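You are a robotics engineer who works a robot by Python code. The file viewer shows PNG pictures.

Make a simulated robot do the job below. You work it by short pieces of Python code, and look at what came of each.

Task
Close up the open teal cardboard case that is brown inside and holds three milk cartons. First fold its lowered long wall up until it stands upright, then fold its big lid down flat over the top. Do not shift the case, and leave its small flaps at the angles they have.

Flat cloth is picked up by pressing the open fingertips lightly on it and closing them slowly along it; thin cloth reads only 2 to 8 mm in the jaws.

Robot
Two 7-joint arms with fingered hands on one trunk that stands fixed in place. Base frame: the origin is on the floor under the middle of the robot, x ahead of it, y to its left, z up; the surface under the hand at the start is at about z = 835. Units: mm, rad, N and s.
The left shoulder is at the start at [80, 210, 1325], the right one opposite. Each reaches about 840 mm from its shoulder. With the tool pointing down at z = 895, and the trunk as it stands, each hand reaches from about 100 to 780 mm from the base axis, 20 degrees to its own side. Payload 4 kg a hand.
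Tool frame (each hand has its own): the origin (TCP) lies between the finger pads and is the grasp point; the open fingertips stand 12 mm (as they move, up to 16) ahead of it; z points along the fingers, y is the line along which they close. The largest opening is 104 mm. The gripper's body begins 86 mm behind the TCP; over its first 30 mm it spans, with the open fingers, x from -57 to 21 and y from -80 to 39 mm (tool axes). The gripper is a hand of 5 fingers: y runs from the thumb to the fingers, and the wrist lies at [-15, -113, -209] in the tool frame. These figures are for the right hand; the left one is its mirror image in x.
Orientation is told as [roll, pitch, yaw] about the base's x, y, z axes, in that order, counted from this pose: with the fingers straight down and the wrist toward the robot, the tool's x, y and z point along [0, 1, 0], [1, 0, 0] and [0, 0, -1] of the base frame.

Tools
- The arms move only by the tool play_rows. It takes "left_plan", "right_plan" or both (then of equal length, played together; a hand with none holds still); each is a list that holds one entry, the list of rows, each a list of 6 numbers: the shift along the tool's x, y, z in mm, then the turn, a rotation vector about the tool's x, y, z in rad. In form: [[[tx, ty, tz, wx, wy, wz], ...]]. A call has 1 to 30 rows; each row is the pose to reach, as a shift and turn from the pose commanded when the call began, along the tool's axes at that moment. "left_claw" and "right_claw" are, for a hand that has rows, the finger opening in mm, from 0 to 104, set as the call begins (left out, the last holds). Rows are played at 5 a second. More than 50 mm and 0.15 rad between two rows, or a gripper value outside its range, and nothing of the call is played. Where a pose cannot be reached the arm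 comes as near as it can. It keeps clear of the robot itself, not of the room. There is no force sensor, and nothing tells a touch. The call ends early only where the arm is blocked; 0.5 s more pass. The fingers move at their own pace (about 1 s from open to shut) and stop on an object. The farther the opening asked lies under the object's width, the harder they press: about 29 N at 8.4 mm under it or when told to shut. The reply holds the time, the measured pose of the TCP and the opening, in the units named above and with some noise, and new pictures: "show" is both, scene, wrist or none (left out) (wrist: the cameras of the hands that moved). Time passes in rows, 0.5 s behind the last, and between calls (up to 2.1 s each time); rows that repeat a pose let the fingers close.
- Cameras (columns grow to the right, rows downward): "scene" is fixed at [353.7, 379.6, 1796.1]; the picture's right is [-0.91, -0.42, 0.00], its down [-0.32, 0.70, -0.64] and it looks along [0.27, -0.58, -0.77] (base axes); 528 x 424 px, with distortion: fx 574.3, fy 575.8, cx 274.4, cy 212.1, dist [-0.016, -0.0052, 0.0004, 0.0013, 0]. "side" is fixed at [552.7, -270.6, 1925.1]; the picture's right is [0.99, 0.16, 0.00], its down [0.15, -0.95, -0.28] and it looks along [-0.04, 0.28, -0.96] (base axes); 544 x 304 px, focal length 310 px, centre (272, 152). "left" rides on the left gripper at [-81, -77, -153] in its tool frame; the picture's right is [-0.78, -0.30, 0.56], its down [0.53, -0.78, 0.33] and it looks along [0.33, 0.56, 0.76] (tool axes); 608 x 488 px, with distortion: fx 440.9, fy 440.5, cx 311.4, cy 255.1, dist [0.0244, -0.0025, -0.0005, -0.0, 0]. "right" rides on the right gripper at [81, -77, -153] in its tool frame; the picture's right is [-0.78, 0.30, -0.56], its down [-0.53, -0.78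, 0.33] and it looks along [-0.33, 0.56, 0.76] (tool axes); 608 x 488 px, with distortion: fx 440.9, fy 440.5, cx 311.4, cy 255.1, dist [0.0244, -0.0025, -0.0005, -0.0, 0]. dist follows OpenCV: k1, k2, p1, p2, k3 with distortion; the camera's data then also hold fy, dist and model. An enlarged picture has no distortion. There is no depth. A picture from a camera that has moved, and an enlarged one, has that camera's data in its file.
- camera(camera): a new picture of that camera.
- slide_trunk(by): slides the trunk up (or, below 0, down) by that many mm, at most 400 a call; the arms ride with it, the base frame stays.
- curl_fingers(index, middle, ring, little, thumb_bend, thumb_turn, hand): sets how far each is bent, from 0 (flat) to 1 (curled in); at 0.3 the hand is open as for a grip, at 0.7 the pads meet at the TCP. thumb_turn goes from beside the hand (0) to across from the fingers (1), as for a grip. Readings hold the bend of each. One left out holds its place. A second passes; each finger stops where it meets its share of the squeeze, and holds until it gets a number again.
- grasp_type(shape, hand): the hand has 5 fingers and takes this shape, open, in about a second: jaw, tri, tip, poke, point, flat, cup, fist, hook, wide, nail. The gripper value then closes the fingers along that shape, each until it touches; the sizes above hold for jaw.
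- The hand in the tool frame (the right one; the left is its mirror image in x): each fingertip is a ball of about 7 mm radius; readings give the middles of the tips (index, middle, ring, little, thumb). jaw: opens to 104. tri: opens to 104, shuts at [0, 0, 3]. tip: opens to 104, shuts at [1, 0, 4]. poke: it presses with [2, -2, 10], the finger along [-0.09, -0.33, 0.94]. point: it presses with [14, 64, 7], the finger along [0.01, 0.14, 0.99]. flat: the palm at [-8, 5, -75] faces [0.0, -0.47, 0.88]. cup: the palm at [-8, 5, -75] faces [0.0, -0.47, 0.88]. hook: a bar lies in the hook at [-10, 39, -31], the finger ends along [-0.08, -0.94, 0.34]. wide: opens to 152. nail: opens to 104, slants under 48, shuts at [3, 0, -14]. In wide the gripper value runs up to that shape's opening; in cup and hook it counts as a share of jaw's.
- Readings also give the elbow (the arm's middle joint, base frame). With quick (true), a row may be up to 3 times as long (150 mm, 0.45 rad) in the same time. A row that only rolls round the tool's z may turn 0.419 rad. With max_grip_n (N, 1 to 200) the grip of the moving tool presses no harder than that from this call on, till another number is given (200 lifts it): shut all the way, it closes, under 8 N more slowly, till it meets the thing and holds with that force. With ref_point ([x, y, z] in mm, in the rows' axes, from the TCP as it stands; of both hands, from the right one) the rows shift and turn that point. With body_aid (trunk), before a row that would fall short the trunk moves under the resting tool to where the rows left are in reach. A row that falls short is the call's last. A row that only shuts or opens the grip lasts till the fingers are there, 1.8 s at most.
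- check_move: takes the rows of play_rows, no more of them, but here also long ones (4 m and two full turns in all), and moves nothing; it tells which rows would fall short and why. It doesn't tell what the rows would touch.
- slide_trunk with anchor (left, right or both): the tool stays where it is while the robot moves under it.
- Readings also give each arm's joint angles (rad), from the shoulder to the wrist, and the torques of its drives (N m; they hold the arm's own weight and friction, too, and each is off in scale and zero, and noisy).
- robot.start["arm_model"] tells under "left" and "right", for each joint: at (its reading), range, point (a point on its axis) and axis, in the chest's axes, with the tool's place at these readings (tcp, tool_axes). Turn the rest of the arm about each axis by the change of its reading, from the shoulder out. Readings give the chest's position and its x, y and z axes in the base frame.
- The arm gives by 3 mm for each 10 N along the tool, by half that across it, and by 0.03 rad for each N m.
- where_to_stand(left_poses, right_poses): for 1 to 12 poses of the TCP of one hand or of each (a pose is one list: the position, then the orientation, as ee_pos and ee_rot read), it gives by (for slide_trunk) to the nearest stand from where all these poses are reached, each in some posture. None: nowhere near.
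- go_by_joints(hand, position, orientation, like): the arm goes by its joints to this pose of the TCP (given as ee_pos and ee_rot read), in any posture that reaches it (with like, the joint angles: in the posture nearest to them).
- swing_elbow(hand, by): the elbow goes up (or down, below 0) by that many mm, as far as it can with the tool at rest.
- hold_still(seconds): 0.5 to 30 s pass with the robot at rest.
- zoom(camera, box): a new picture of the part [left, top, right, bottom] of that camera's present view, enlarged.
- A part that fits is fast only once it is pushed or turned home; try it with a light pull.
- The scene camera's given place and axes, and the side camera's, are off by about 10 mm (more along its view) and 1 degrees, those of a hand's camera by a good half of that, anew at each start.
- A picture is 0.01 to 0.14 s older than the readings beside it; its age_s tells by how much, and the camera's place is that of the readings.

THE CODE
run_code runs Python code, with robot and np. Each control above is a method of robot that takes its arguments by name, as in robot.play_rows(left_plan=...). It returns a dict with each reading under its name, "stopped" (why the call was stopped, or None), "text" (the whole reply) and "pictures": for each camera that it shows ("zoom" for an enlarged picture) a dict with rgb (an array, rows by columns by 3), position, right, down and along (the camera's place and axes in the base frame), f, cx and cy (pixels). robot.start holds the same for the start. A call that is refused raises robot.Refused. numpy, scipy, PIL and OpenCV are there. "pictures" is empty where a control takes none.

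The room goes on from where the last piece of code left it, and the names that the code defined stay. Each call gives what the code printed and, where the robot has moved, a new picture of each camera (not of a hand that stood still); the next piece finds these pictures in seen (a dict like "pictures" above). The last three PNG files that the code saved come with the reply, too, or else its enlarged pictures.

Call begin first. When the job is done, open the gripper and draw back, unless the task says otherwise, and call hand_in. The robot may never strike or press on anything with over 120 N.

Request:
begin()

```text
The code runs in /workdir/runs/start0.
time_s: 0.0
left_ee_pos: [413.1, 111.2, 1311.9]
left_ee_rot: [-0.001, 0.002, 0.002]
left_width: 103.9
left_shape: jaw
left_bend: [0.3, 0.3, 0.3, 0.3, 0.3, 0.97]
left_fingertips: [[-6.4, 57.4, 3.0], [11.1, 58.6, 4.0], [28.4, 60.1, 0.6], [43.5, 57.7, -19.6], [0.0, -59.6, 1.8]]
left_joint angles: [0.606, 1.799, -0.867, 1.951, 1.391, -1.986, 1.241]
left_joint torques: [0.53, 10.6, 4.56, -2.82, -0.77, 0.24, -0.09]
left_elbow: [313.9, 388.5, 1378.7]
right_ee_pos: [509.9, -300.2, 1313.0]
right_ee_rot: [0.0, 0.002, 0.002]
right_width: 103.6
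right_shape: jaw
right_bend: [0.3, 0.3, 0.3, 0.3, 0.3, 0.97]
right_fingertips: [[6.2, 57.9, 2.9], [-11.0, 58.8, 4.4], [-27.8, 58.8, 0.2], [-43.2, 57.3, -19.0], [0.4, -59.1, 1.8]]
right_joint angles: [0.778, 1.433, -0.546, 1.62, 0.965, -2.016, 0.363]
right_joint torques: [-0.16, 11.13, 2.25, 0.5, -0.12, 0.74, 0.14]
right_elbow: [283.1, -424.6, 1267.1]
trunk travel left (down, up): [-700.0, 140.0]
chest position: [2.8, -1.2, 1326.0]
chest axes: [[1.0, -0.0002, -0.0027], [0.0002, 1.0, 0.0004], [0.0027, -0.0004, 1.0]]
at 0 s; pictures: scene, right, left, side
```

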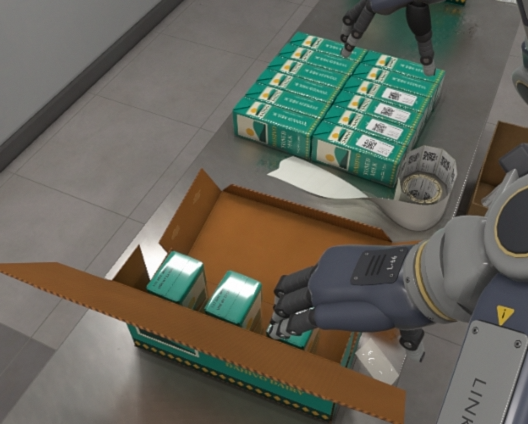

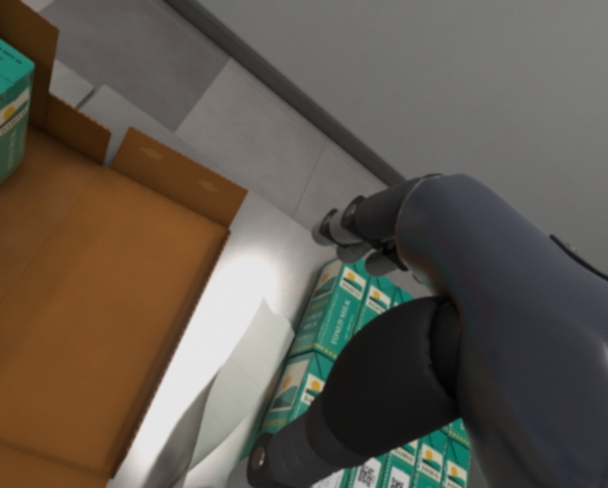

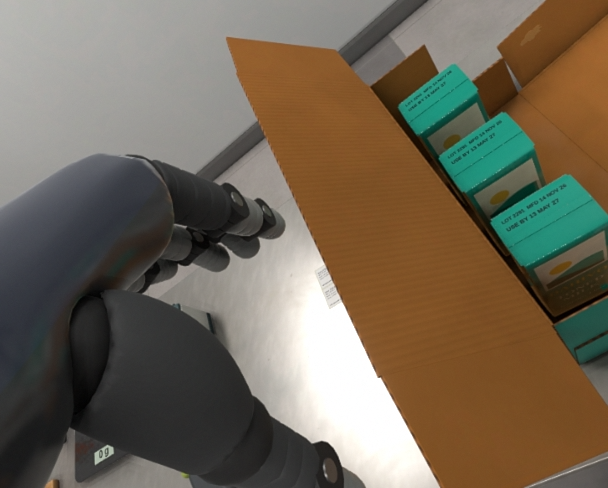

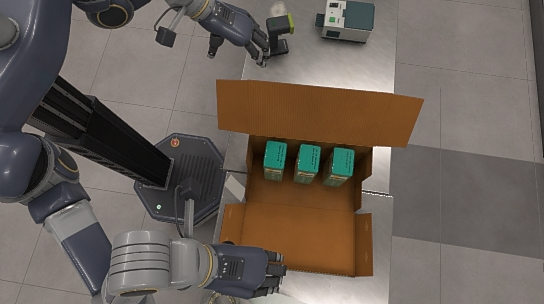

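```python
import numpy as np, cv2
from PIL import Image
print(robot.start.keys())
for k,v in robot.start['pictures'].items():
    print(k,{a:(np.round(b,4).tolist() if not isinstance(b,str) else b) for a,b in v.items() if a!='rgb'})
print(robot.start['arm_model'])
z1=robot.zoom(camera='side',box=[190,60,450,304])
z2=robot.zoom(camera='scene',box=[0,130,440,424])
print(z1['text'])
print({a:b for a,b in z1['pictures']['zoom'].items() if a!='rgb'}, z1['pictures']['zoom']['rgb'].shape)
```

```text
dict_keys(['stopped', 'text', 'time_s', 'left_ee_pos', 'left_ee_rot', 'left_width', 'left_shape', 'left_bend', 'left_fingertips', 'left_joint angles', 'left_joint torques', 'left_elbow', 'right_ee_pos', 'right_ee_rot', 'right_width', 'right_shape', 'right_bend', 'right_fingertips', 'right_joint angles', 'right_joint torques', 'right_elbow', 'trunk travel left (down, up)', 'chest position', 'chest axes', 'pictures', 'arm_model'])
scene {'position': [353.7, 379.6, 1796.1], 'right': [-0.9082, -0.4185, 0.0], 'down': [-0.3204, 0.6953, -0.6433], 'along': [0.2692, -0.5842, -0.7656], 'f': 574.3, 'cx': 274.4, 'cy': 212.1, 'fy': 575.8, 'dist': [-0.016, -0.0052, 0.0004, 0.0013, 0.0], 'model': 'radial', 'age_s': 0.021}
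right {'position': [432.6, -218.2, 1467.3], 'right': [0.2981, -0.7755, 0.5565], 'down': [-0.7764, -0.5361, -0.3312], 'along': [0.5553, -0.3333, -0.762], 'f': 440.9, 'cx': 311.4, 'cy': 255.1, 'fy': 440.5, 'dist': [0.0244, -0.0025, -0.0005, -0.0, 0.0], 'model': 'radial', 'age_s': 0.022}
left {'position': [337.0, 29.1, 1463.3], 'right': [-0.2961, -0.7765, -0.5562], 'down': [-0.7785, 0.5336, -0.3305], 'along': [0.5534, 0.3352, -0.7626], 'f': 440.9, 'cx': 311.4, 'cy': 255.1, 'fy': 440.5, 'dist': [0.0244, -0.0025, -0.0005, -0.0, 0.0], 'model': 'radial', 'age_s': 0.022}
side {'position': [552.7, -270.6, 1925.1], 'right': [0.9875, 0.1575, 0.0], 'down': [0.1512, -0.948, -0.2802], 'along': [-0.0441, 0.2767, -0.9599], 'f': 310.4, 'cx': 272.0, 'cy': 152.0, 'age_s': 0.023}
{'left': {'at': [0.60563, 1.79961, -0.86725, 1.95041, 1.39068, -1.98706, 1.2411], 'range': [[-1.8675, 1.8675], [-1.15192, 2.16421], [-2.56563, 2.56563], [0.03491, 2.56563], [-2.86234, 2.86234], [-2.00713, 2.00713], [-3.00197, 3.00197]], 'point': [[76.2, 210.6, 70.2], [76.4, 210.6, 0.2], [148.4, 260.5, 20.8], [310.2, 391.1, 56.2], [292.4, 303.0, 95.4], [290.9, 126.5, 197.7], [333.3, 126.6, 142.0]], 'axis': [[-0.0027, 0.0004, 1.0], [0.5693, -0.8221, 0.0019], [-0.8001, -0.5545, -0.2288], [0.5125, -0.4337, -0.7411], [0.007, 0.8652, -0.5014], [-0.7529, -0.3255, -0.572], [-0.6048, -0.0008, 0.7964]], 'slides': [False, False, False, False, False, False, False], 'tcp': [405.2, 111.7, -11.1], 'tool_axes': [[-0.0019, 1.0, -0.0004], [1.0, 0.0019, 0.0037], [0.0037, -0.0004, -1.0]]}, 'right': {'at': [0.77911, 1.43309, -0.54681, 1.61967, 0.96552, -2.01498, 0.36268], 'range': [[-1.8675, 1.8675], [-1.15192, 2.16421], [-2.56563, 2.56563], [0.03491, 2.56563], [-2.86234, 2.86234], [-2.00713, 2.00713], [-3.00197, 3.00197]], 'point': [[76.2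, -209.4, 70.4], [76.4, -209.4, 0.4], [139.9, -272.1, -11.8], [279.0, -424.0, -57.1], [304.0, -379.5, 26.7], [387.9, -314.0, 200.7], [430.3, -313.9, 144.9]], 'axis': [[0.0027, -0.0004, -1.0], [-0.7027, -0.7115, -0.0016], [0.7051, -0.6961, -0.1351], [-0.5509, -0.6577, 0.5138], [0.4115, 0.3215, 0.8528], [0.2836, -0.9344, 0.2155], [0.6053, 0.0001, -0.796]], 'slides': [False, False, False, False, False, False, False], 'tcp': [502.3, -299.0, -8.1], 'tool_axes': [[-0.0013, 1.0, -0.0008], [1.0, 0.0013, 0.0043], [0.0043, -0.0008, -1.0]]}}
1.25 times; it has an f, cx and cy of its own
{'position': array([ 552.7, -270.6, 1925.1]), 'right': array([0.9875, 0.1575, 0.    ]), 'down': array([ 0.1512, -0.948 , -0.2802]), 'along': array([-0.0441,  0.2767, -0.9599]), 'f': 386.8, 'cx': 212.2, 'cy': 114.6, 'age_s': 0.023} (304, 544, 3)
at 0 s; pictures: 002_zoom.png, 003_zoom.png
```

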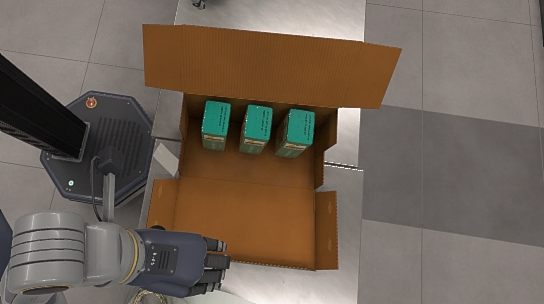

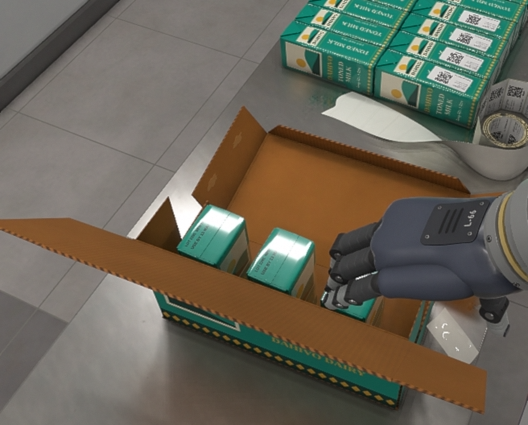

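```python
def save(p,name,s=1):
    im=Image.fromarray(p['rgb'])
    if s!=1: im=im.resize((int(im.width*s),int(im.height*s)),Image.LANCZOS)
    im.save(name)
za=robot.zoom(camera='side',box=[200,70,340,200])['pictures']['zoom']
zb=robot.zoom(camera='side',box=[310,80,440,200])['pictures']['zoom']
zc=robot.zoom(camera='side',box=[200,170,400,304])['pictures']['zoom']
save(za,'a.png',2);save(zb,'b.png',2);save(zc,'c.png',2)
```

```text
at 0 s; pictures: a.png, b.png, c.png
```

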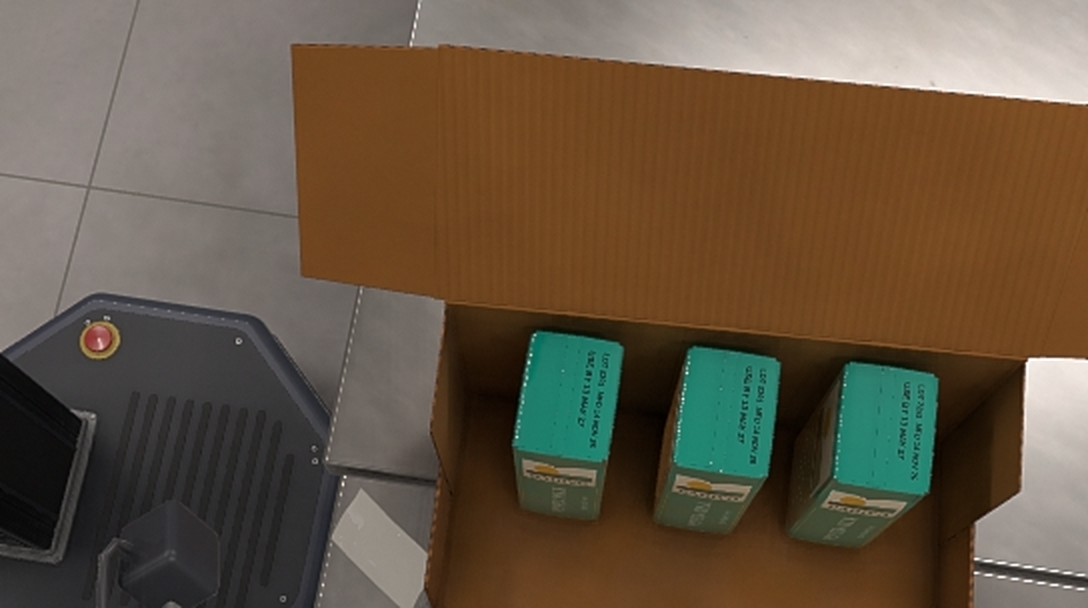

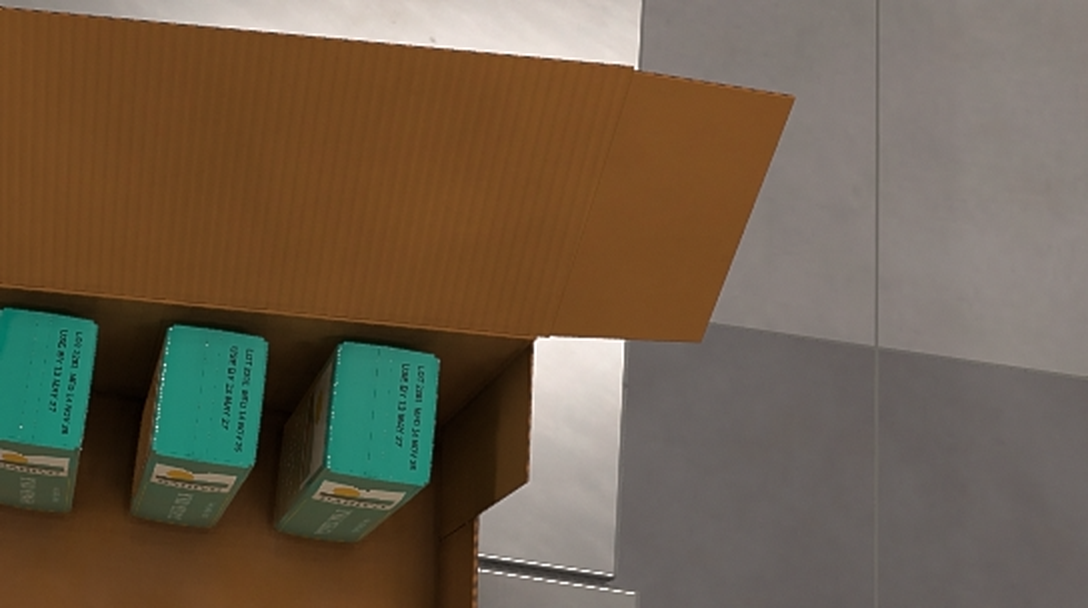

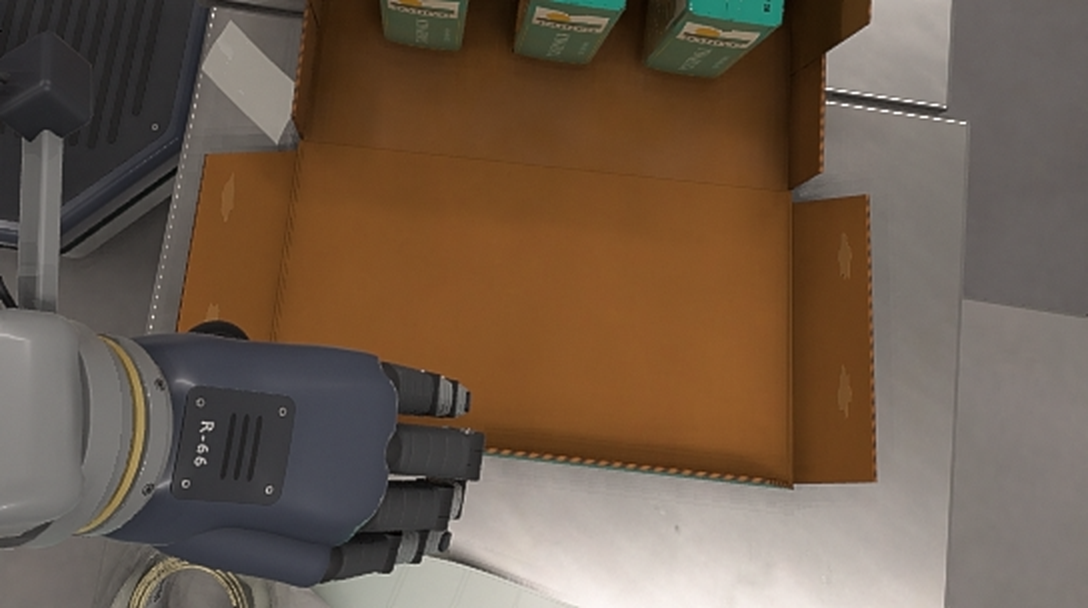

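```python
from scipy.spatial.transform import Rotation as Rot
def ray(p,u,v):
    fy=p.get('fy',p['f'])
    K=np.array([[p['f'],0,p['cx']],[0,fy,p['cy']],[0,0,1.]])
    d=np.array(p.get('dist',[0,0,0,0,0]),float)
    x,y=cv2.undistortPoints(np.array([[[u,v]]],float),K,d)[0,0]
    r=np.array(p['along'])+x*np.array(p['right'])+y*np.array(p['down'])
    return np.array(p['position'],float), r/np.linalg.norm(r)
def proj(p,X):
    X=np.atleast_2d(np.array(X,float))-np.array(p['position'])
    c=np.stack([X@np.array(p['right']),X@np.array(p['down']),X@np.array(p['along'])],1)
    fy=p.get('fy',p['f'])
    K=np.array([[p['f'],0,p['cx']],[0,fy,p['cy']],[0,0,1.]])
    d=np.array(p.get('dist',[0,0,0,0,0]),float)
    return cv2.projectPoints(c,np.zeros(3),np.zeros(3),K,d)[0][:,0]
def tri(*obs):
    A=np.zeros((3,3));b=np.zeros(3);rs=[]
    for p,u,v in obs:
        o,r=ray(p,u,v);M=np.eye(3)-np.outer(r,r);A+=M;b+=M@o;rs.append((o,M))
    X=np.linalg.solve(A,b)
    return np.round(X,1),[round(float(np.linalg.norm(M@(X-o))),1) for o,M in rs]
def onz(p,u,v,z):
    o,r=ray(p,u,v);return np.round(o+r*(z-o[2])/r[2],1)
P0=robot.start['pictures']
S,D,L,R_=P0['scene'],P0['side'],P0['left'],P0['right']
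print('lid far flap outer top',tri((D,424,98),(L,227,38)))
print('lid far flap outer bottom',tri((D,406,147),(L,338,50),(S,57,263)))
print('lid near flap outer top',tri((D,217,80),(S,404,421)))
print('lid near flap outer bottom',tri((D,218.5,129),(S,405,391)))
print('wall far flap outer lipside',tri((zc,875/2,482/2),(S,202,168),(R_,248,190)))
print('wall far flap outer hingeside',tri((zc,868/2,196/2),(S,159,242),(R_,130,127)))
print('wall far hinge corner',tri((zc,790/2,190/2),(R_,104,165)))
print('lip far top',tri((zc,793/2,487/2),(S,231,185),(R_,230,231)))
print('back wall far flap top',tri((zb,527/2,482/2),(S,139,244),(L,426,45)))
for n,(u,v) in dict(hn=(303,142),hf=(790,190)).items(): print(n,onz(zc,u/2,v/2,838))
print(onz(S,135,345,835),onz(S,332,421,835))
```

```text
lid far flap outer top (array([ 887.7,  151.2, 1187.2]), [1.4, 1.4])
lid far flap outer bottom (array([ 888.6,   53.8, 1062.5]), [6.5, 4.2, 10.1])
lid near flap outer top (array([ 330.7,  119.1, 1178.1]), [9.8, 9.8])
lid near flap outer bottom (array([ 333.8,   25.3, 1051.3]), [9.1, 9.1])
wall far flap outer lipside (array([ 852.7, -317.8,  938.3]), [10.2, 10.0, 4.4])
wall far flap outer hingeside (array([ 845.1, -132.8,  909.6]), [9.5, 8.3, 2.1])
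wall far hinge corner (array([ 821.4, -123.7,  820.2]), [0.9, 0.9])
lip far top (array([ 803.2, -333. ,  894.7]), [18.4, 17.2, 6.3])
back wall far flap top (array([ 801.2,  -39.3, 1046. ]), [6.1, 10.0, 5.4])
hn [ 444.4 -147.8  838. ]
hf [ 817.1 -125.2  838. ]
[791.1  41.7 835. ] [413.   20.4 835. ]
at 0 s; pictures: none, as the robot has not moved
```

```python
R0=np.array([[0,1,0],[1,0,0],[0,0,-1.]]).T
def RM(rpy): return Rot.from_euler('xyz',rpy).as_matrix()@R0
def RPY(R): return Rot.from_matrix(R@R0.T).as_euler('xyz')
last=dict(robot.start)
def upd(r):
    global last
    last.update({k:v for k,v in r.items() if k!='pictures'}); return r
def meas(h): return np.array(last[h+'_ee_pos'],float),RM(last[h+'_ee_rot'])
cmd={h:meas(h) for h in('left','right')}
def sync(h): cmd[h]=meas(h)
def rel(base,p,R):
    p0,Rb=base
    return list(Rb.T@(np.array(p)-p0))+list(Rot.from_matrix(Rb.T@R).as_rotvec())
def interp(a,b,step=40,rstep=0.12,n=None):
    (p0,Ra),(p1,Rb)=a,b;p1=np.array(p1,float)
    rv=Rot.from_matrix(Ra.T@Rb).as_rotvec()
    if n is None: n=max(1,int(np.ceil(max(np.linalg.norm(p1-p0)/step,np.linalg.norm(rv)/rstep))))
    return [(p0+(p1-p0)*i/n,Ra@Rot.from_rotvec(rv*i/n).as_matrix()) for i in range(1,n+1)]
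def state(h):
    p,R=meas(h);e=p-cmd[h][0];er=Rot.from_matrix(R@cmd[h][1].T).as_rotvec()
    print(h,'t',last['time_s'],'pos',p,'rot',last[h+'_ee_rot'],'err',np.round(e,1),np.round(er,3),'w',last[h+'_width'],'\n   q',last[h+'_joint angles'],'elb',last[h+'_elbow'],'\n   tq',last[h+'_joint torques'])
def play(h,poses,claw=None,show=None,quiet=False,**kw):
    r=None
    for i in range(0,len(poses),30):
        ch=poses[i:i+30]
        a={h+'_plan':[[[float(x) for x in rel(cmd[h],p,R)] for p,R in ch]]}
        if claw is not None: a[h+'_claw']=claw
        if show and i+30>=len(poses): a['show']=show
        r=upd(robot.play_rows(**a,**kw))
        cmd[h]=(np.array(ch[-1][0],float),ch[-1][1])
        if r['stopped']:
            print('STOPPED',r['stopped']);state(h);sync(h);return r
    if not quiet: state(h)
    return r
def move(h,p,R=None,step=40,rstep=0.12,**kw):
    if R is None: R=cmd[h][1]
    return play(h,interp(cmd[h],(p,R),step,rstep),**kw)
def check(h,poses):
    r=robot.check_move(**{h+'_plan':[[[float(x) for x in rel(cmd[h],p,R)] for p,R in poses]]})
    print(r['text']);return r
for n,(u,v) in dict(paper_tip=(268,175),paper2=(295,157),paper3=(350,200),paper4=(395,215),roll=(422,205),cart1=(237,135),cart2=(393,187)).items(): print(n,onz(S,u,v,836))
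check('right',interp(cmd['right'],([450,-520,1250],RM([0.3,0,0.5]))))
check('left',interp(cmd['left'],([413,330,1350],RM([0,0,-0.5]))))
```

```text
paper_tip [ 751.4 -448.2  836. ]
paper2 [ 718.2 -528.3  836. ]
paper3 [ 553.4 -455.2  836. ]
paper4 [ 449.7 -455.3  836. ]
roll [ 404.  -507.9  836. ]
cart1 [ 878.5 -539.1  836. ]
cart2 [ 478.2 -532.9  836. ]
every row is in reach
right fingertips at the last pose, as now bent (base frame): [[496.0, -486.0, 1250.0], [504.0, -499.0, 1244.0], [513.0, -515.0, 1243.0], [520.0, -533.0, 1257.0], [396.0, -547.0, 1249.0]]
every row is in reach
left fingertips at the last pose, as now bent (base frame): [[459.0, 297.0, 1347.0], [468.0, 311.0, 1346.0], [477.0, 326.0, 1350.0], [481.0, 340.0, 1370.0], [359.0, 358.0, 1348.0]]
at 0 s; pictures: scene, side
```

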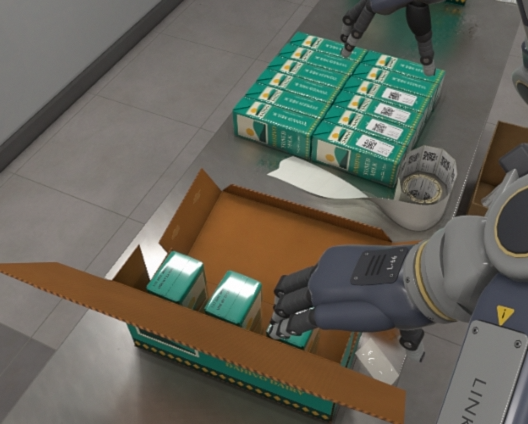

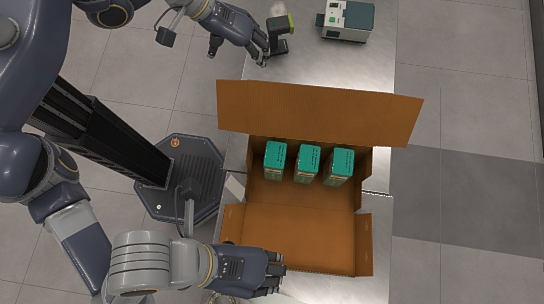

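```python
check('left',interp(cmd['left'],([400,400,1310],RM([0,0,-0.7]))))
r=move('left',[400,400,1310],RM([0,0,-0.7]))
r=move('right',[450,-500,1200],RM([0.0,0,0.7]))
```

```text
every row is in reach
left fingertips at the last pose, as now bent (base frame): [[438.0, 358.0, 1308.0], [450.0, 370.0, 1307.0], [462.0, 383.0, 1311.0], [469.0, 396.0, 1330.0], [353.0, 438.0, 1309.0]]
left t 2.1 pos [ 397.6  402.5 1310. ] rot [-0.004, 0.002, -0.705] err [-2.4  2.5  0. ] [-0.002  0.004 -0.005] w 103.6 
   q [1.454, 1.587, -0.822, 1.489, 1.915, -1.773, -0.492] elb [99.9, 510.0, 1318.2] 
   tq [0.07, 13.01, 4.53, -0.28, 0.23, 0.82, -0.04]
right t 4.4 pos [ 449.3 -498.4 1200.7] rot [0.004, -0.001, 0.697] err [-0.7  1.6  0.7] [ 0.004  0.002 -0.003] w 103.8 
   q [1.29, 1.312, -0.717, 1.159, 1.491, -1.827, -0.902] elb [145.0, -489.8, 1231.7] 
   tq [0.23, 13.11, 3.04, 2.54, 0.78, 0.38, 0.09]
at 4 s; pictures: scene, right, left, side
```

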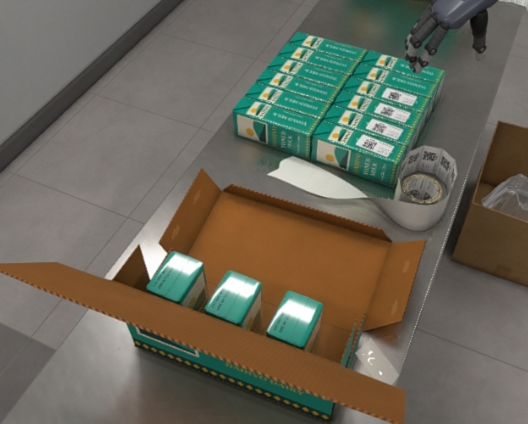

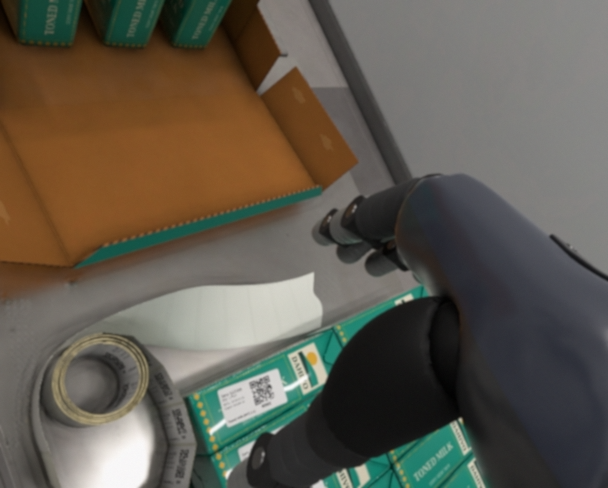

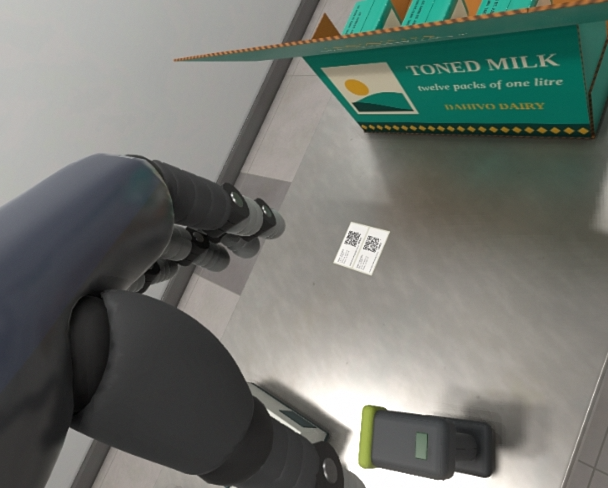

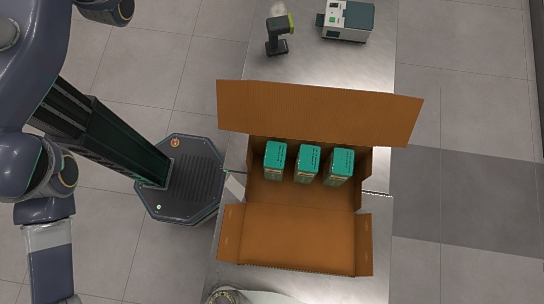

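```python
P1=dict(seen)
s1=robot.zoom(camera='scene',box=[100,150,440,424])['pictures']['zoom']
d1=robot.zoom(camera='side',box=[205,180,385,290])['pictures']['zoom']
save(s1,'a.png',2);save(d1,'b.png',2);save(P1['right'],'c.png',2)
```

```text
at 4 s; pictures: a.png, b.png, c.png
```

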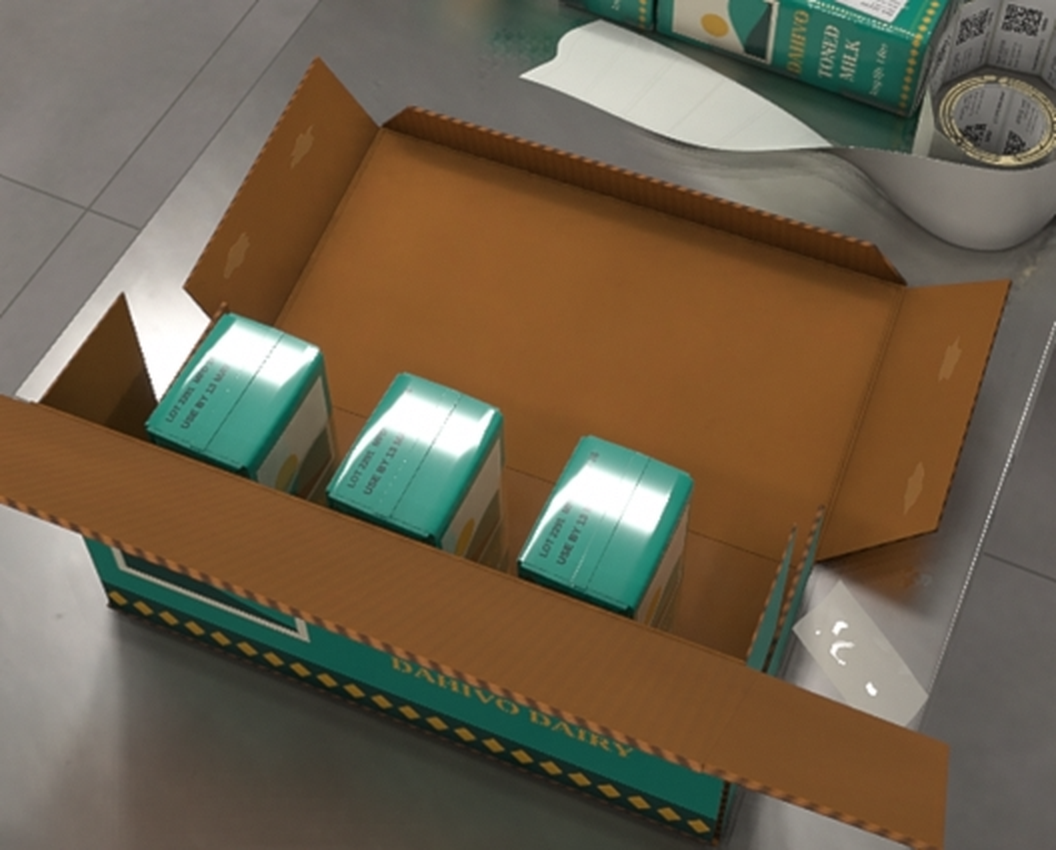

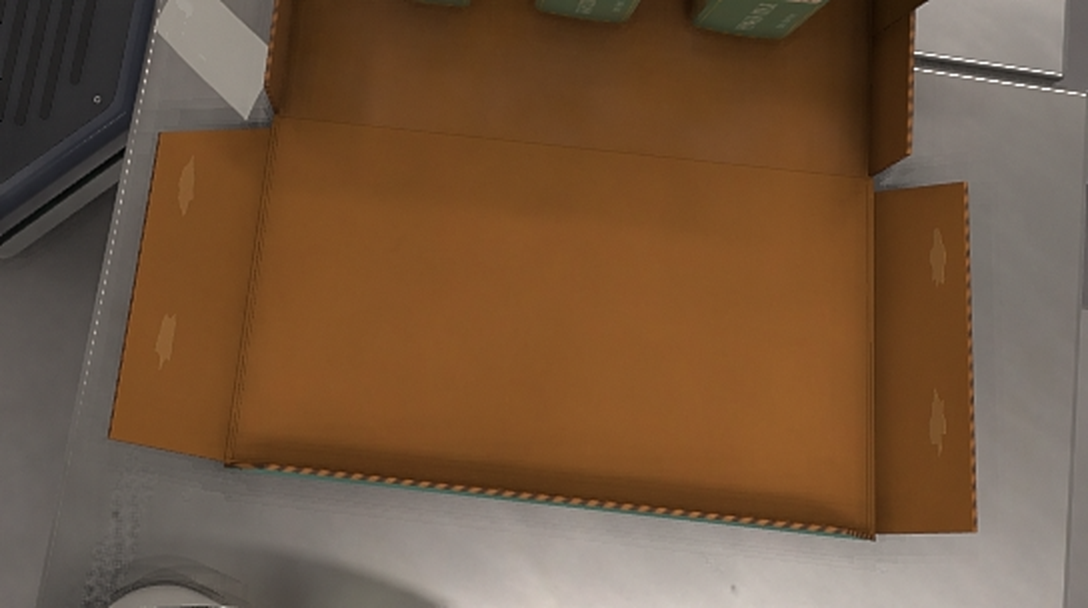

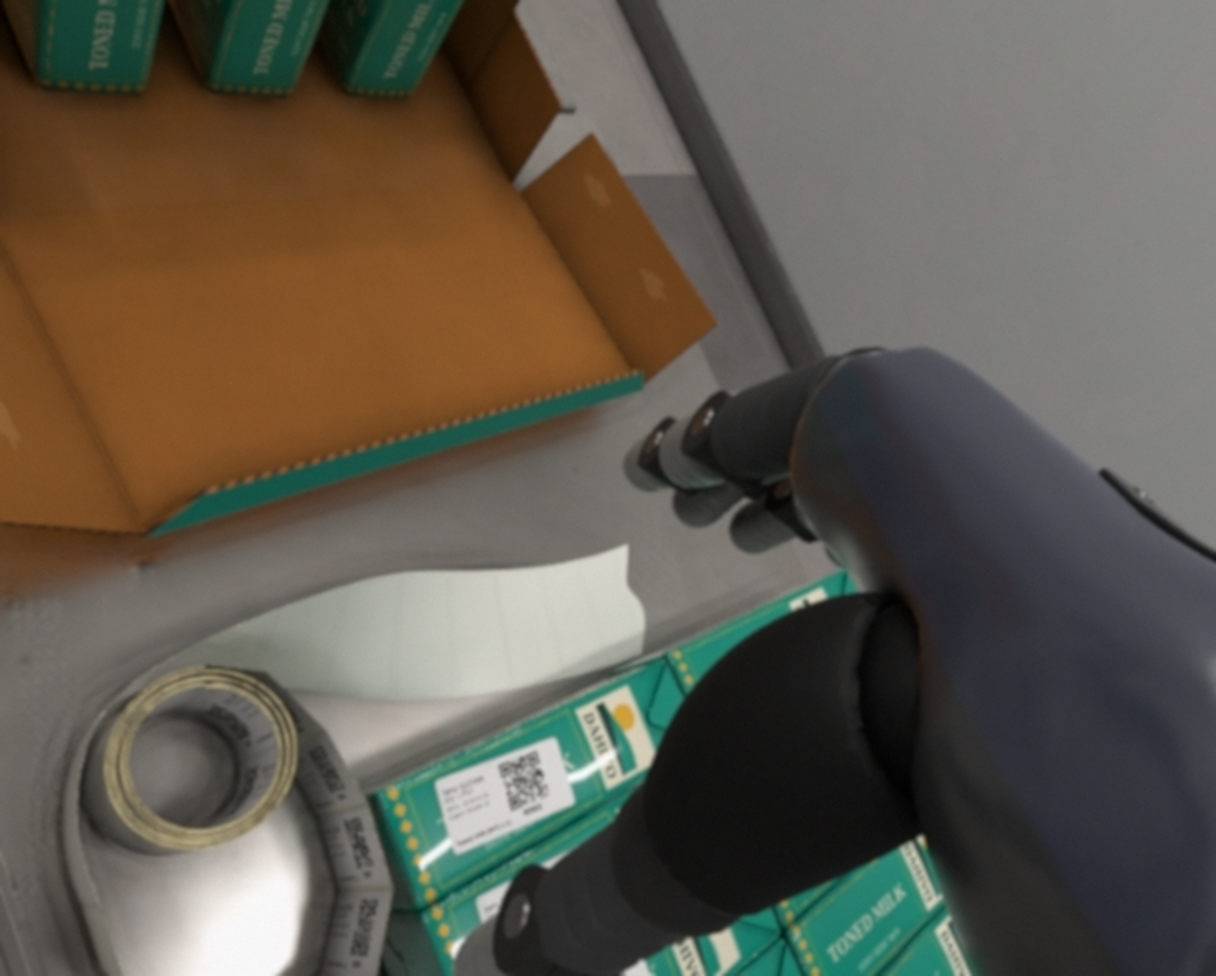

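```python
CAMT={'right':dict(p=np.array([81,-77,-153.]),right=np.array([-.78,.30,-.56]),down=np.array([-.53,-.78,.33]),along=np.array([-.33,.56,.76])),
      'left':dict(p=np.array([-81,-77,-153.]),right=np.array([-.78,-.30,.56]),down=np.array([.53,-.78,.33]),along=np.array([.33,.56,.76]))}
def vcam(h,p,R):
    c=CAMT[h];d=dict(P0[h]);d['position']=np.array(p)+R@c['p']
    for k in('right','down','along'): d[k]=R@c[k]
    return d
pts=np.array([[440,-350,855],[815,-330,855],[440,-148,838],[817,-125,838],[850,-318,930],[370,-345,890]])
for p,e in [([560,-500,1100],[0,-0.3,1.5]),([560,-520,1100],[0,-0.4,1.3]),([620,-480,1120],[0,-0.3,1.7])]:
    c=vcam('right',p,RM(e));print(np.round(c['position']),np.round(proj(c,pts)).tolist())
    check('right',interp(cmd['right'],(p,RM(e))))
```

```text
[ 471. -613. 1223.] [[40.0, 263.0], [360.0, 396.0], [121.0, 156.0], [351.0, 283.0], [425.0, 374.0], [-38.0, 191.0]]
right hand would fall short: row 6, 7, 8 (row 6: joint 4 at its end (1 is at the shoulder); short by 12.0 mm and 0.07 rad; no clear posture reaches the last pose from here; it does with the tool turned by [-0.401, -0.332, -0.105] rad about the base axes; with body_aid the robot looks for a place from which the rows are in reach)
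right fingertips at the last pose, as now bent (base frame): [[556.0, -443.0, 1116.0], [573.0, -443.0, 1115.0], [590.0, -445.0, 1119.0], [605.0, -454.0, 1137.0], [554.0, -555.0, 1082.0]]
[ 447. -624. 1211.] [[-29.0, 279.0], [321.0, 361.0], [35.0, 155.0], [294.0, 257.0], [378.0, 330.0], [-136.0, 210.0]]
right hand would fall short: row 5, 6 (row 5: joint 4 at its end (1 is at the shoulder); short by 23.0 mm and 0.105 rad; no clear posture reaches the last pose from here; it does with the tool turned by [-0.454, -0.227, -0.14] rad about the base axes; with body_aid the robot looks for a place from which the rows are in reach)
right fingertips at the last pose, as now bent (base frame): [[567.0, -465.0, 1121.0], [584.0, -469.0, 1121.0], [600.0, -475.0, 1125.0], [612.0, -488.0, 1141.0], [544.0, -571.0, 1077.0]]
[ 555. -608. 1243.] [[5.0, 248.0], [326.0, 442.0], [125.0, 167.0], [346.0, 323.0], [397.0, 427.0], [-60.0, 168.0]]
right hand would fall short: row 5, 6, 7, 8, 9 (row 5: joint 4 at its end (1 is at the shoulder); short by 7.0 mm and 0.035 rad; no clear posture reaches the last pose from here; with body_aid the robot looks for a place from which the rows are in reach)
right fingertips at the last pose, as now bent (base frame): [[605.0, -424.0, 1136.0], [622.0, -421.0, 1135.0], [639.0, -420.0, 1139.0], [655.0, -426.0, 1157.0], [625.0, -535.0, 1102.0]]
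at 4 s; pictures: scene, side
```

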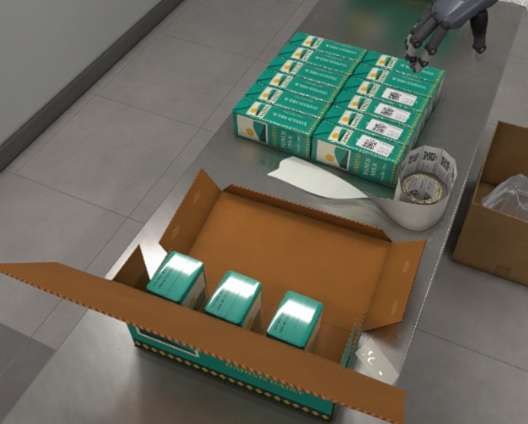

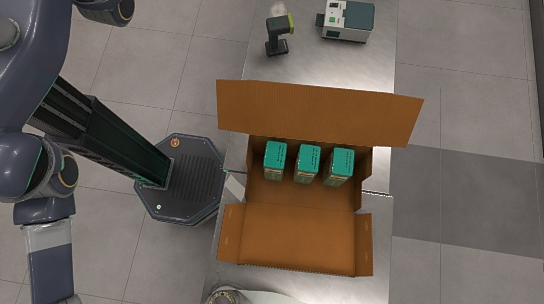

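```python
for p,e in [([500,-440,1090],[0,-0.1,0.9]),([340,-370,1040],[0,-0.35,0.3])]:
    c=vcam('right',p,RM(e));print(np.round(c['position']),np.round(proj(c,pts)).tolist())
    check('right',interp(cmd['right'],(p,RM(e))))
r=move('right',[500,-440,1090],RM([0,-0.1,0.9]))
robot.hold_still(seconds=0.5)
V1=robot.camera(camera='right')['pictures']['right']
r=move('right',[340,-370,1060],RM([0,-0.35,0.3]))
robot.hold_still(seconds=0.5)
V2=robot.camera(camera='right')['pictures']['right']
save(V1,'a.png',2);save(V2,'b.png',2)
```

```text
[ 379. -462. 1235.] [[35.0, 320.0], [364.0, 265.0], [6.0, 115.0], [312.0, 144.0], [419.0, 232.0], [-96.0, 312.0]]
every row is in reach
right fingertips at the last pose, as now bent (base frame): [[530.0, -390.0, 1094.0], [544.0, -400.0, 1093.0], [557.0, -411.0, 1097.0], [566.0, -423.0, 1116.0], [462.0, -485.0, 1084.0]]
[ 197. -329. 1157.] [[192.0, 355.0], [315.0, 194.0], [-6.0, 197.0], [212.0, 107.0], [348.0, 149.0], [154.0, 393.0]]
every row is in reach
right fingertips at the last pose, as now bent (base frame): [[390.0, -347.0, 1058.0], [396.0, -363.0, 1058.0], [400.0, -380.0, 1062.0], [396.0, -397.0, 1079.0], [286.0, -385.0, 1019.0]]
right t 5.8 pos [ 500.  -437.2 1092.2] rot [-0.001, -0.102, 0.899] err [0.  2.8 2.2] [ 0.001 -0.002 -0.001] w 103.8 
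   q [1.173, 1.075, -0.792, 1.127, 1.454, -1.665, -1.141] elb [169.1, -455.4, 1169.1] 
   tq [0.38, 12.23, 2.69, 4.43, 0.95, 0.34, 0.09]
right t 8.7 pos [ 338.4 -367.9 1060.4] rot [-0.006, -0.351, 0.303] err [-1.6  2.1  0.4] [-0.005 -0.003  0.001] w 103.8 
   q [1.745, 0.131, -0.592, 2.094, 1.1, -1.777, -0.955] elb [65.6, -229.9, 1025.6] 
   tq [-0.45, 2.82, -0.4, 4.42, 1.09, 0.58, 0.16]
at 9 s; pictures: scene, right, side, a.png, b.png
```

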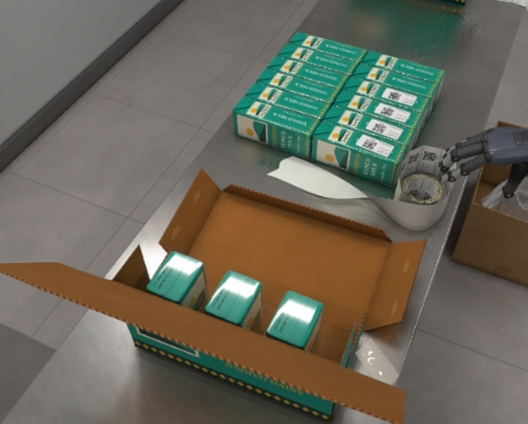

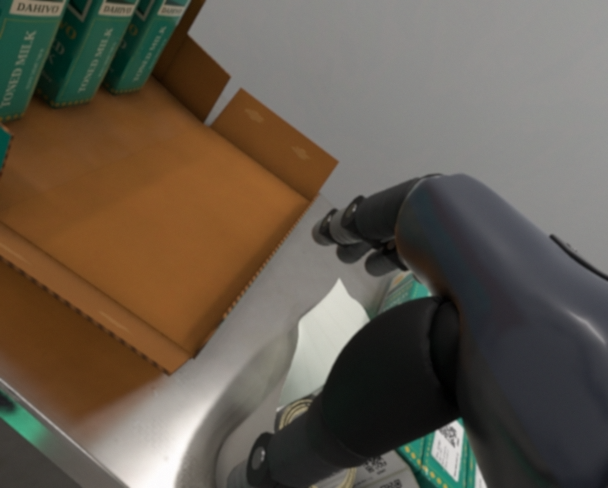

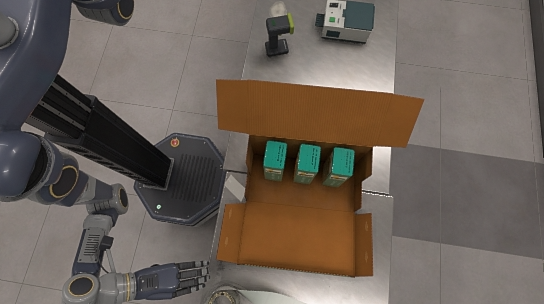

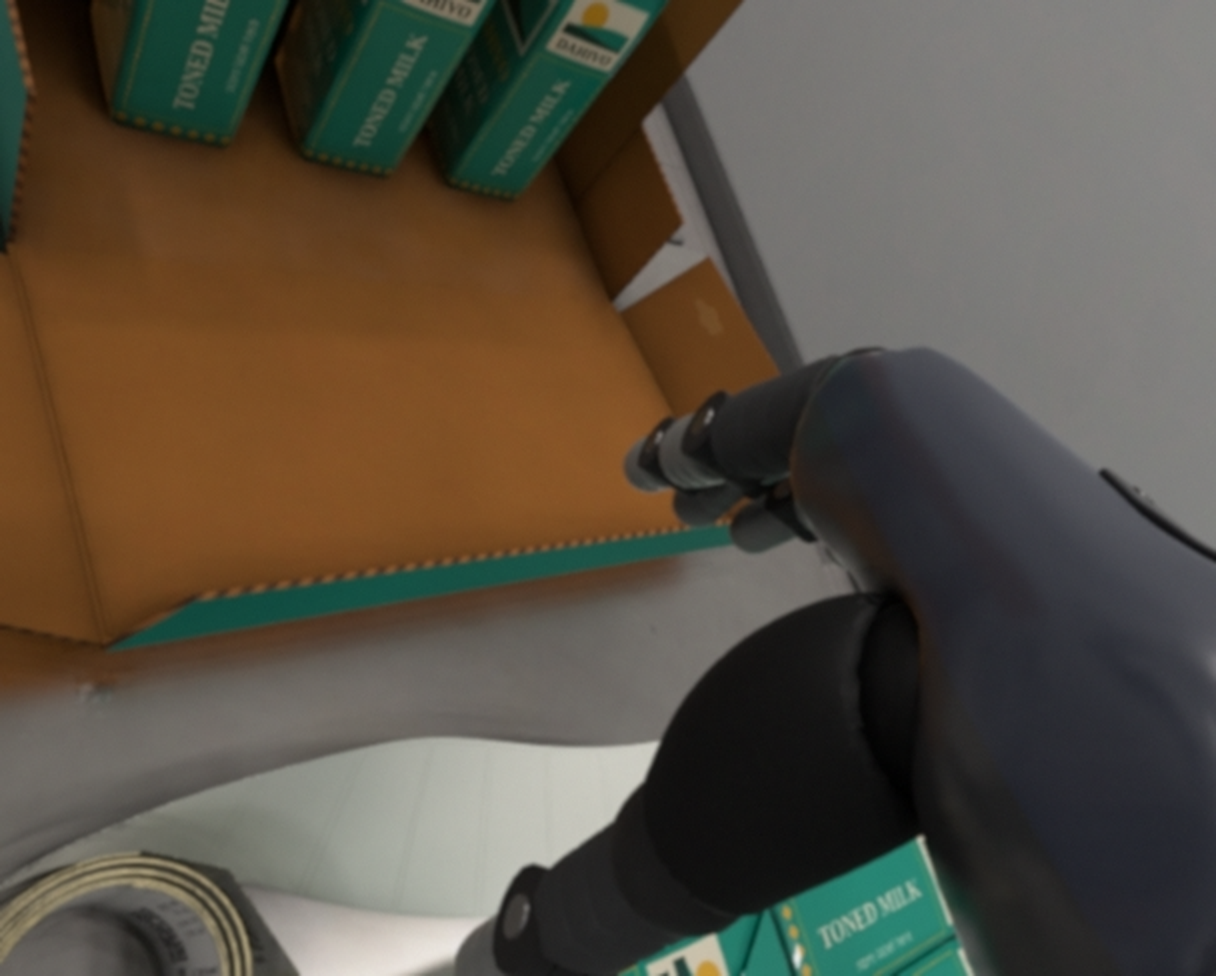

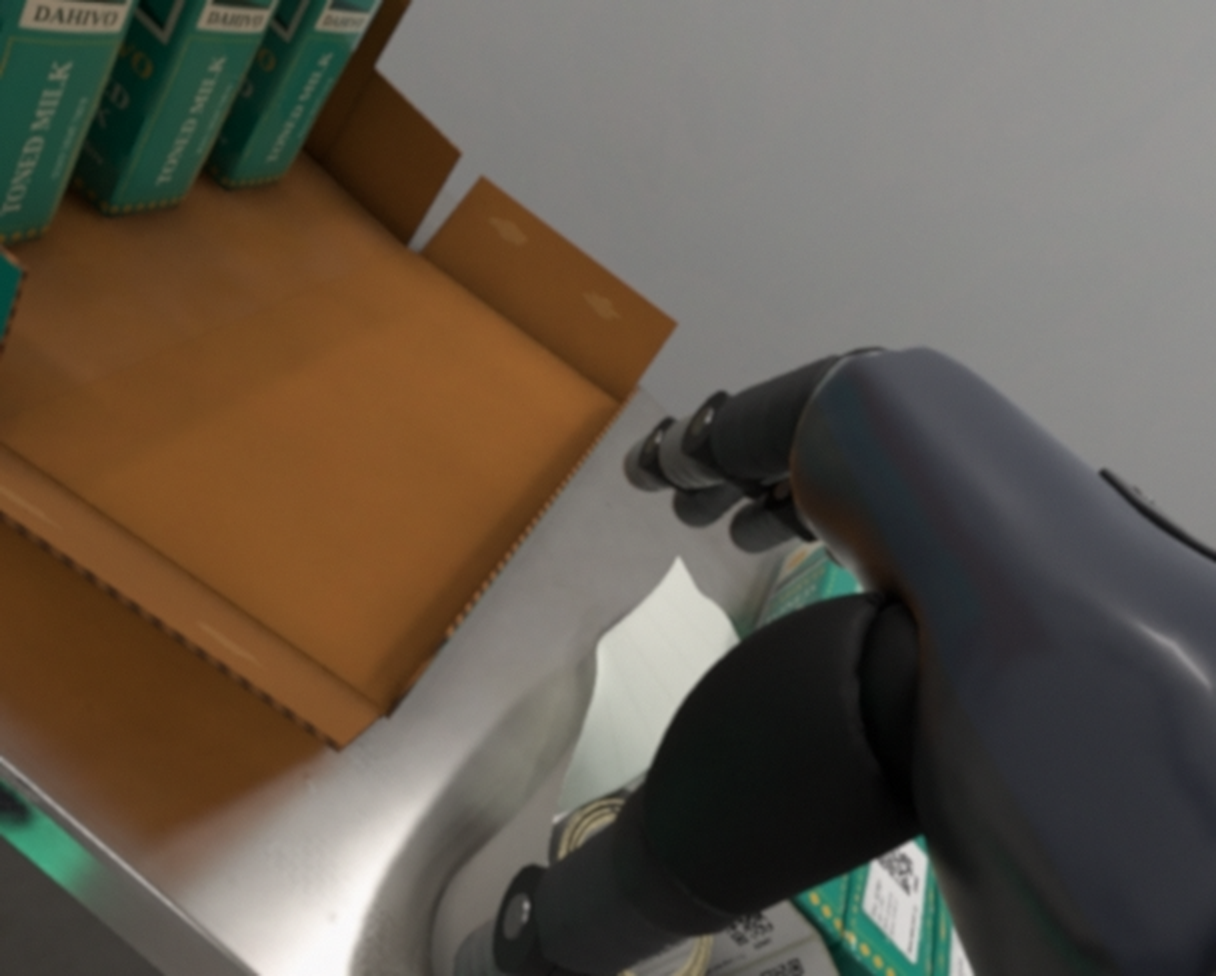

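```python
from scipy.optimize import least_squares
views={'s1':(s1,'scene',2),'d1':(d1,'side',2),'R1':(P1['right'],'right',2),'V1':(V1,'right',2),'V2':(V2,'right',2),'R0':(P0['right'],'right',1),'L0':(P0['left'],'left',1),'L1':(P1['left'],'left',1),'D':(D,'side',1),'za':(za,'side',2),'zb':(zb,'side',2),'S':(S,'scene',1)}
obs={
'WN':dict(s1=(905,285),d1=(228,463),R1=(150,533),V1=(108,646),V2=(388,713)),
'WF':dict(s1=(381,127),d1=(873,538),R1=(643,385),V2=(620,402),R0=(228,230)),
'HF':dict(d1=(872,178),R1=(513,183),V1=(614,303),V2=(408,248),R0=(104,165)),
'HN':dict(d1=(277,117),V1=(8,252),s1=(815,560)),
'FFo':dict(s1=(318,58),d1=(976,531),R1=(717,324),V2=(677,324),R0=(248,190)),
'FFh':dict(s1=(184,288),d1=(967,182),R1=(591,133),V1=(709,257),V2=(482,176),R0=(130,127),L0=(498,46)),
'NFo':dict(s1=(1009,281),d1=(109,437),V2=(340,749)),
'NFh':dict(s1=(938,531),d1=(160,133)),
'LN':dict(s1=(873,244),R1=(203,492),V1=(196,598),V2=(449,635)),
'LF':dict(s1=(412,107),R1=(640,372)),
'BF':dict(s1=(222,303),d1=(911,154),R1=(562,106),V1=(682,222),V2=(461,154),R0=(111,131),L0=(503,58)),
'mark':dict(d1=(734,589),R1=(577,468),V1=(653,629)),
'paper':dict(s1=(520,76),R1=(628,544),V2=(679,556)),
'lidFo':dict(zb=(795,97),L0=(227,38),L1=(174,60)),
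'lidFb':dict(zb=(701,342),L0=(338,50),S=(57,263)),
'bkF':dict(s1=(110,605),L1=(365,132)),
'bkN':dict(s1=(718,843),L1=(592,137)),
'lidNo':dict(za=(292,44),s1=(944,848)),
'lidNb':dict(za=(302,275),s1=(948,745)),
'lidN':dict(za=(440,45),L0=(379,377),s1=(728,773)),
'bfT':dict(zb=(527,482),s1=(123,292),L0=(426,45),L1=(325,13),R0=(59,29)),
'lidHF':dict(zb=(535,338),s1=(38,402),L0=(371,87)),
'lidHN':dict(za=(445,300),s1=(748,660),L0=(555,325)),
}
mounts=['scene','side','right','left']
def corr(p,m,C=None):
    x=(CORR if C is None else C)[m]
    B=np.array([p['right'],p['down'],p['along']],float).T
    B2=B@Rot.from_rotvec(x[3:]).as_matrix()
    d=dict(p);d['position']=np.array(p['position'])+B@x[:3];d['right'],d['down'],d['along']=B2.T
    return d
def px(v,uv):
    s=views[v][2];return (np.array(uv)+0.5)/s-0.5
def bundle():
    names=list(obs)
    X0=np.array([tri(*[(views[v][0],*px(v,uv)) for v,uv in obs[n].items()])[0] for n in names])
    def res(x):
        C={m:x[i*6:i*6+6] for i,m in enumerate(mounts)};X=x[24:].reshape(-1,3);out=[]
        cams={v:corr(p,m,C) for v,(p,m,s) in views.items()}
        for n,Xi in zip(names,X):
            for v,uv in obs[n].items(): out+=list((proj(cams[v],Xi)[0]-px(v,uv))/1.2)
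        for m in mounts:
            k=1 if m in('scene','side') else 0.55
            out+=list(C[m][:3]/(np.array([7,7,12])*k))+list(C[m][3:]/(0.012*k))
        out.append((X[names.index('mark'),2]-835)/4)
        return np.array(out)
    sol=least_squares(res,np.r_[np.zeros(24),X0.ravel()],loss='soft_l1',x_scale=np.r_[np.tile([1,1,1,.001,.001,.001],4),np.ones(X0.size)])
    C={m:sol.x[i*6:i*6+6] for i,m in enumerate(mounts)};X=dict(zip(names,sol.x[24:].reshape(-1,3)))
    for m in mounts: print(m,np.round(C[m],3))
    for n in names: print(n,np.round(X[n],1),{v:round(float(np.linalg.norm(proj(corr(views[v][0],views[v][1],C),X[n])[0]-px(v,uv))),1) for v,uv in obs[n].items()})
    return C,X
CORR,X=bundle()
```

```text
scene [-1.2788e+01 -2.4350e+00  1.4400e+01  1.0000e-03 -4.0000e-03  5.0000e-03]
side [-1.459e+00 -7.400e-02  4.461e+00 -2.000e-03  2.000e-03  4.000e-03]
right [ 8.540e+00 -2.319e+00 -5.171e+00 -1.000e-03  0.000e+00  3.000e-03]
left [ 5.925e+00 -1.085e+00  4.327e+00  1.000e-03  2.000e-03  0.000e+00]
WN [ 453.3 -351.6  868.4] {'s1': 0.9, 'd1': 0.3, 'R1': 0.9, 'V1': 0.5, 'V2': 0.4}
WF [ 825.  -333.4  869.7] {'s1': 0.4, 'd1': 1.7, 'R1': 0.7, 'V2': 2.4, 'R0': 1.4}
HF [ 815.7 -129.5  841.3] {'d1': 0.5, 'R1': 0.6, 'V1': 1.2, 'V2': 0.8, 'R0': 0.9}
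HN [ 442.6 -152.4  843.4] {'d1': 3.3, 'V1': 0.6, 's1': 1.1}
FFo [ 861.6 -319.6  935.5] {'s1': 0.9, 'd1': 0.6, 'R1': 0.2, 'V2': 0.3, 'R0': 0.3}
FFh [ 853.  -132.7  910.5] {'s1': 0.3, 'd1': 0.7, 'R1': 0.8, 'V1': 0.9, 'V2': 0.5, 'R0': 1.7, 'L0': 1.1}
NFo [ 390.4 -343.9  915.3] {'s1': 0.4, 'd1': 1.0, 'V2': 0.6}
NFh [ 381.2 -173.9  889.8] {'s1': 0.2, 'd1': 0.2}
LN [ 477.  -347.1  903.5] {'s1': 0.2, 'R1': 1.6, 'V1': 1.1, 'V2': 0.8}
LF [ 798.5 -332.9  901.6] {'s1': 0.2, 'R1': 0.2}
BF [ 816.  -122.6  926.8] {'s1': 0.5, 'd1': 0.8, 'R1': 0.3, 'V1': 0.6, 'V2': 0.5, 'R0': 0.2, 'L0': 0.4}
mark [ 755.8 -377.4  836.7] {'d1': 0.2, 'R1': 1.2, 'V1': 0.6}
paper [ 771.3 -444.8  837.9] {'s1': 0.0, 'R1': 0.0, 'V2': 0.1}
lidFo [ 890.3  146.8 1180.7] {'zb': 0.8, 'L0': 0.8, 'L1': 0.3}
lidFb [ 896.    50.9 1056.9] {'zb': 0.4, 'L0': 0.8, 'S': 0.4}
bkF [808.4  41.2 836.4] {'s1': 0.2, 'L1': 0.3}
bkN [433.9  26.6 844.4] {'s1': 0.2, 'L1': 0.2}
lidNo [ 340.5  120.  1179.2] {'za': 0.5, 's1': 0.3}
lidNb [ 345.3   25.2 1056.2] {'za': 0.8, 's1': 0.5}
lidN [ 423.2  130.5 1183.7] {'za': 1.1, 'L0': 1.0, 's1': 10.3}
bfT [ 808.1  -41.8 1041. ] {'zb': 0.8, 's1': 0.6, 'L0': 0.6, 'L1': 0.6, 'R0': 0.8}
lidHF [ 802.5   40.1 1051.5] {'zb': 1.1, 's1': 0.8, 'L0': 1.7}
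lidHN [ 436.    22.5 1052.4] {'za': 0.9, 's1': 1.0, 'L0': 1.1}
at 9 s; pictures: none, as the robot has not moved
```

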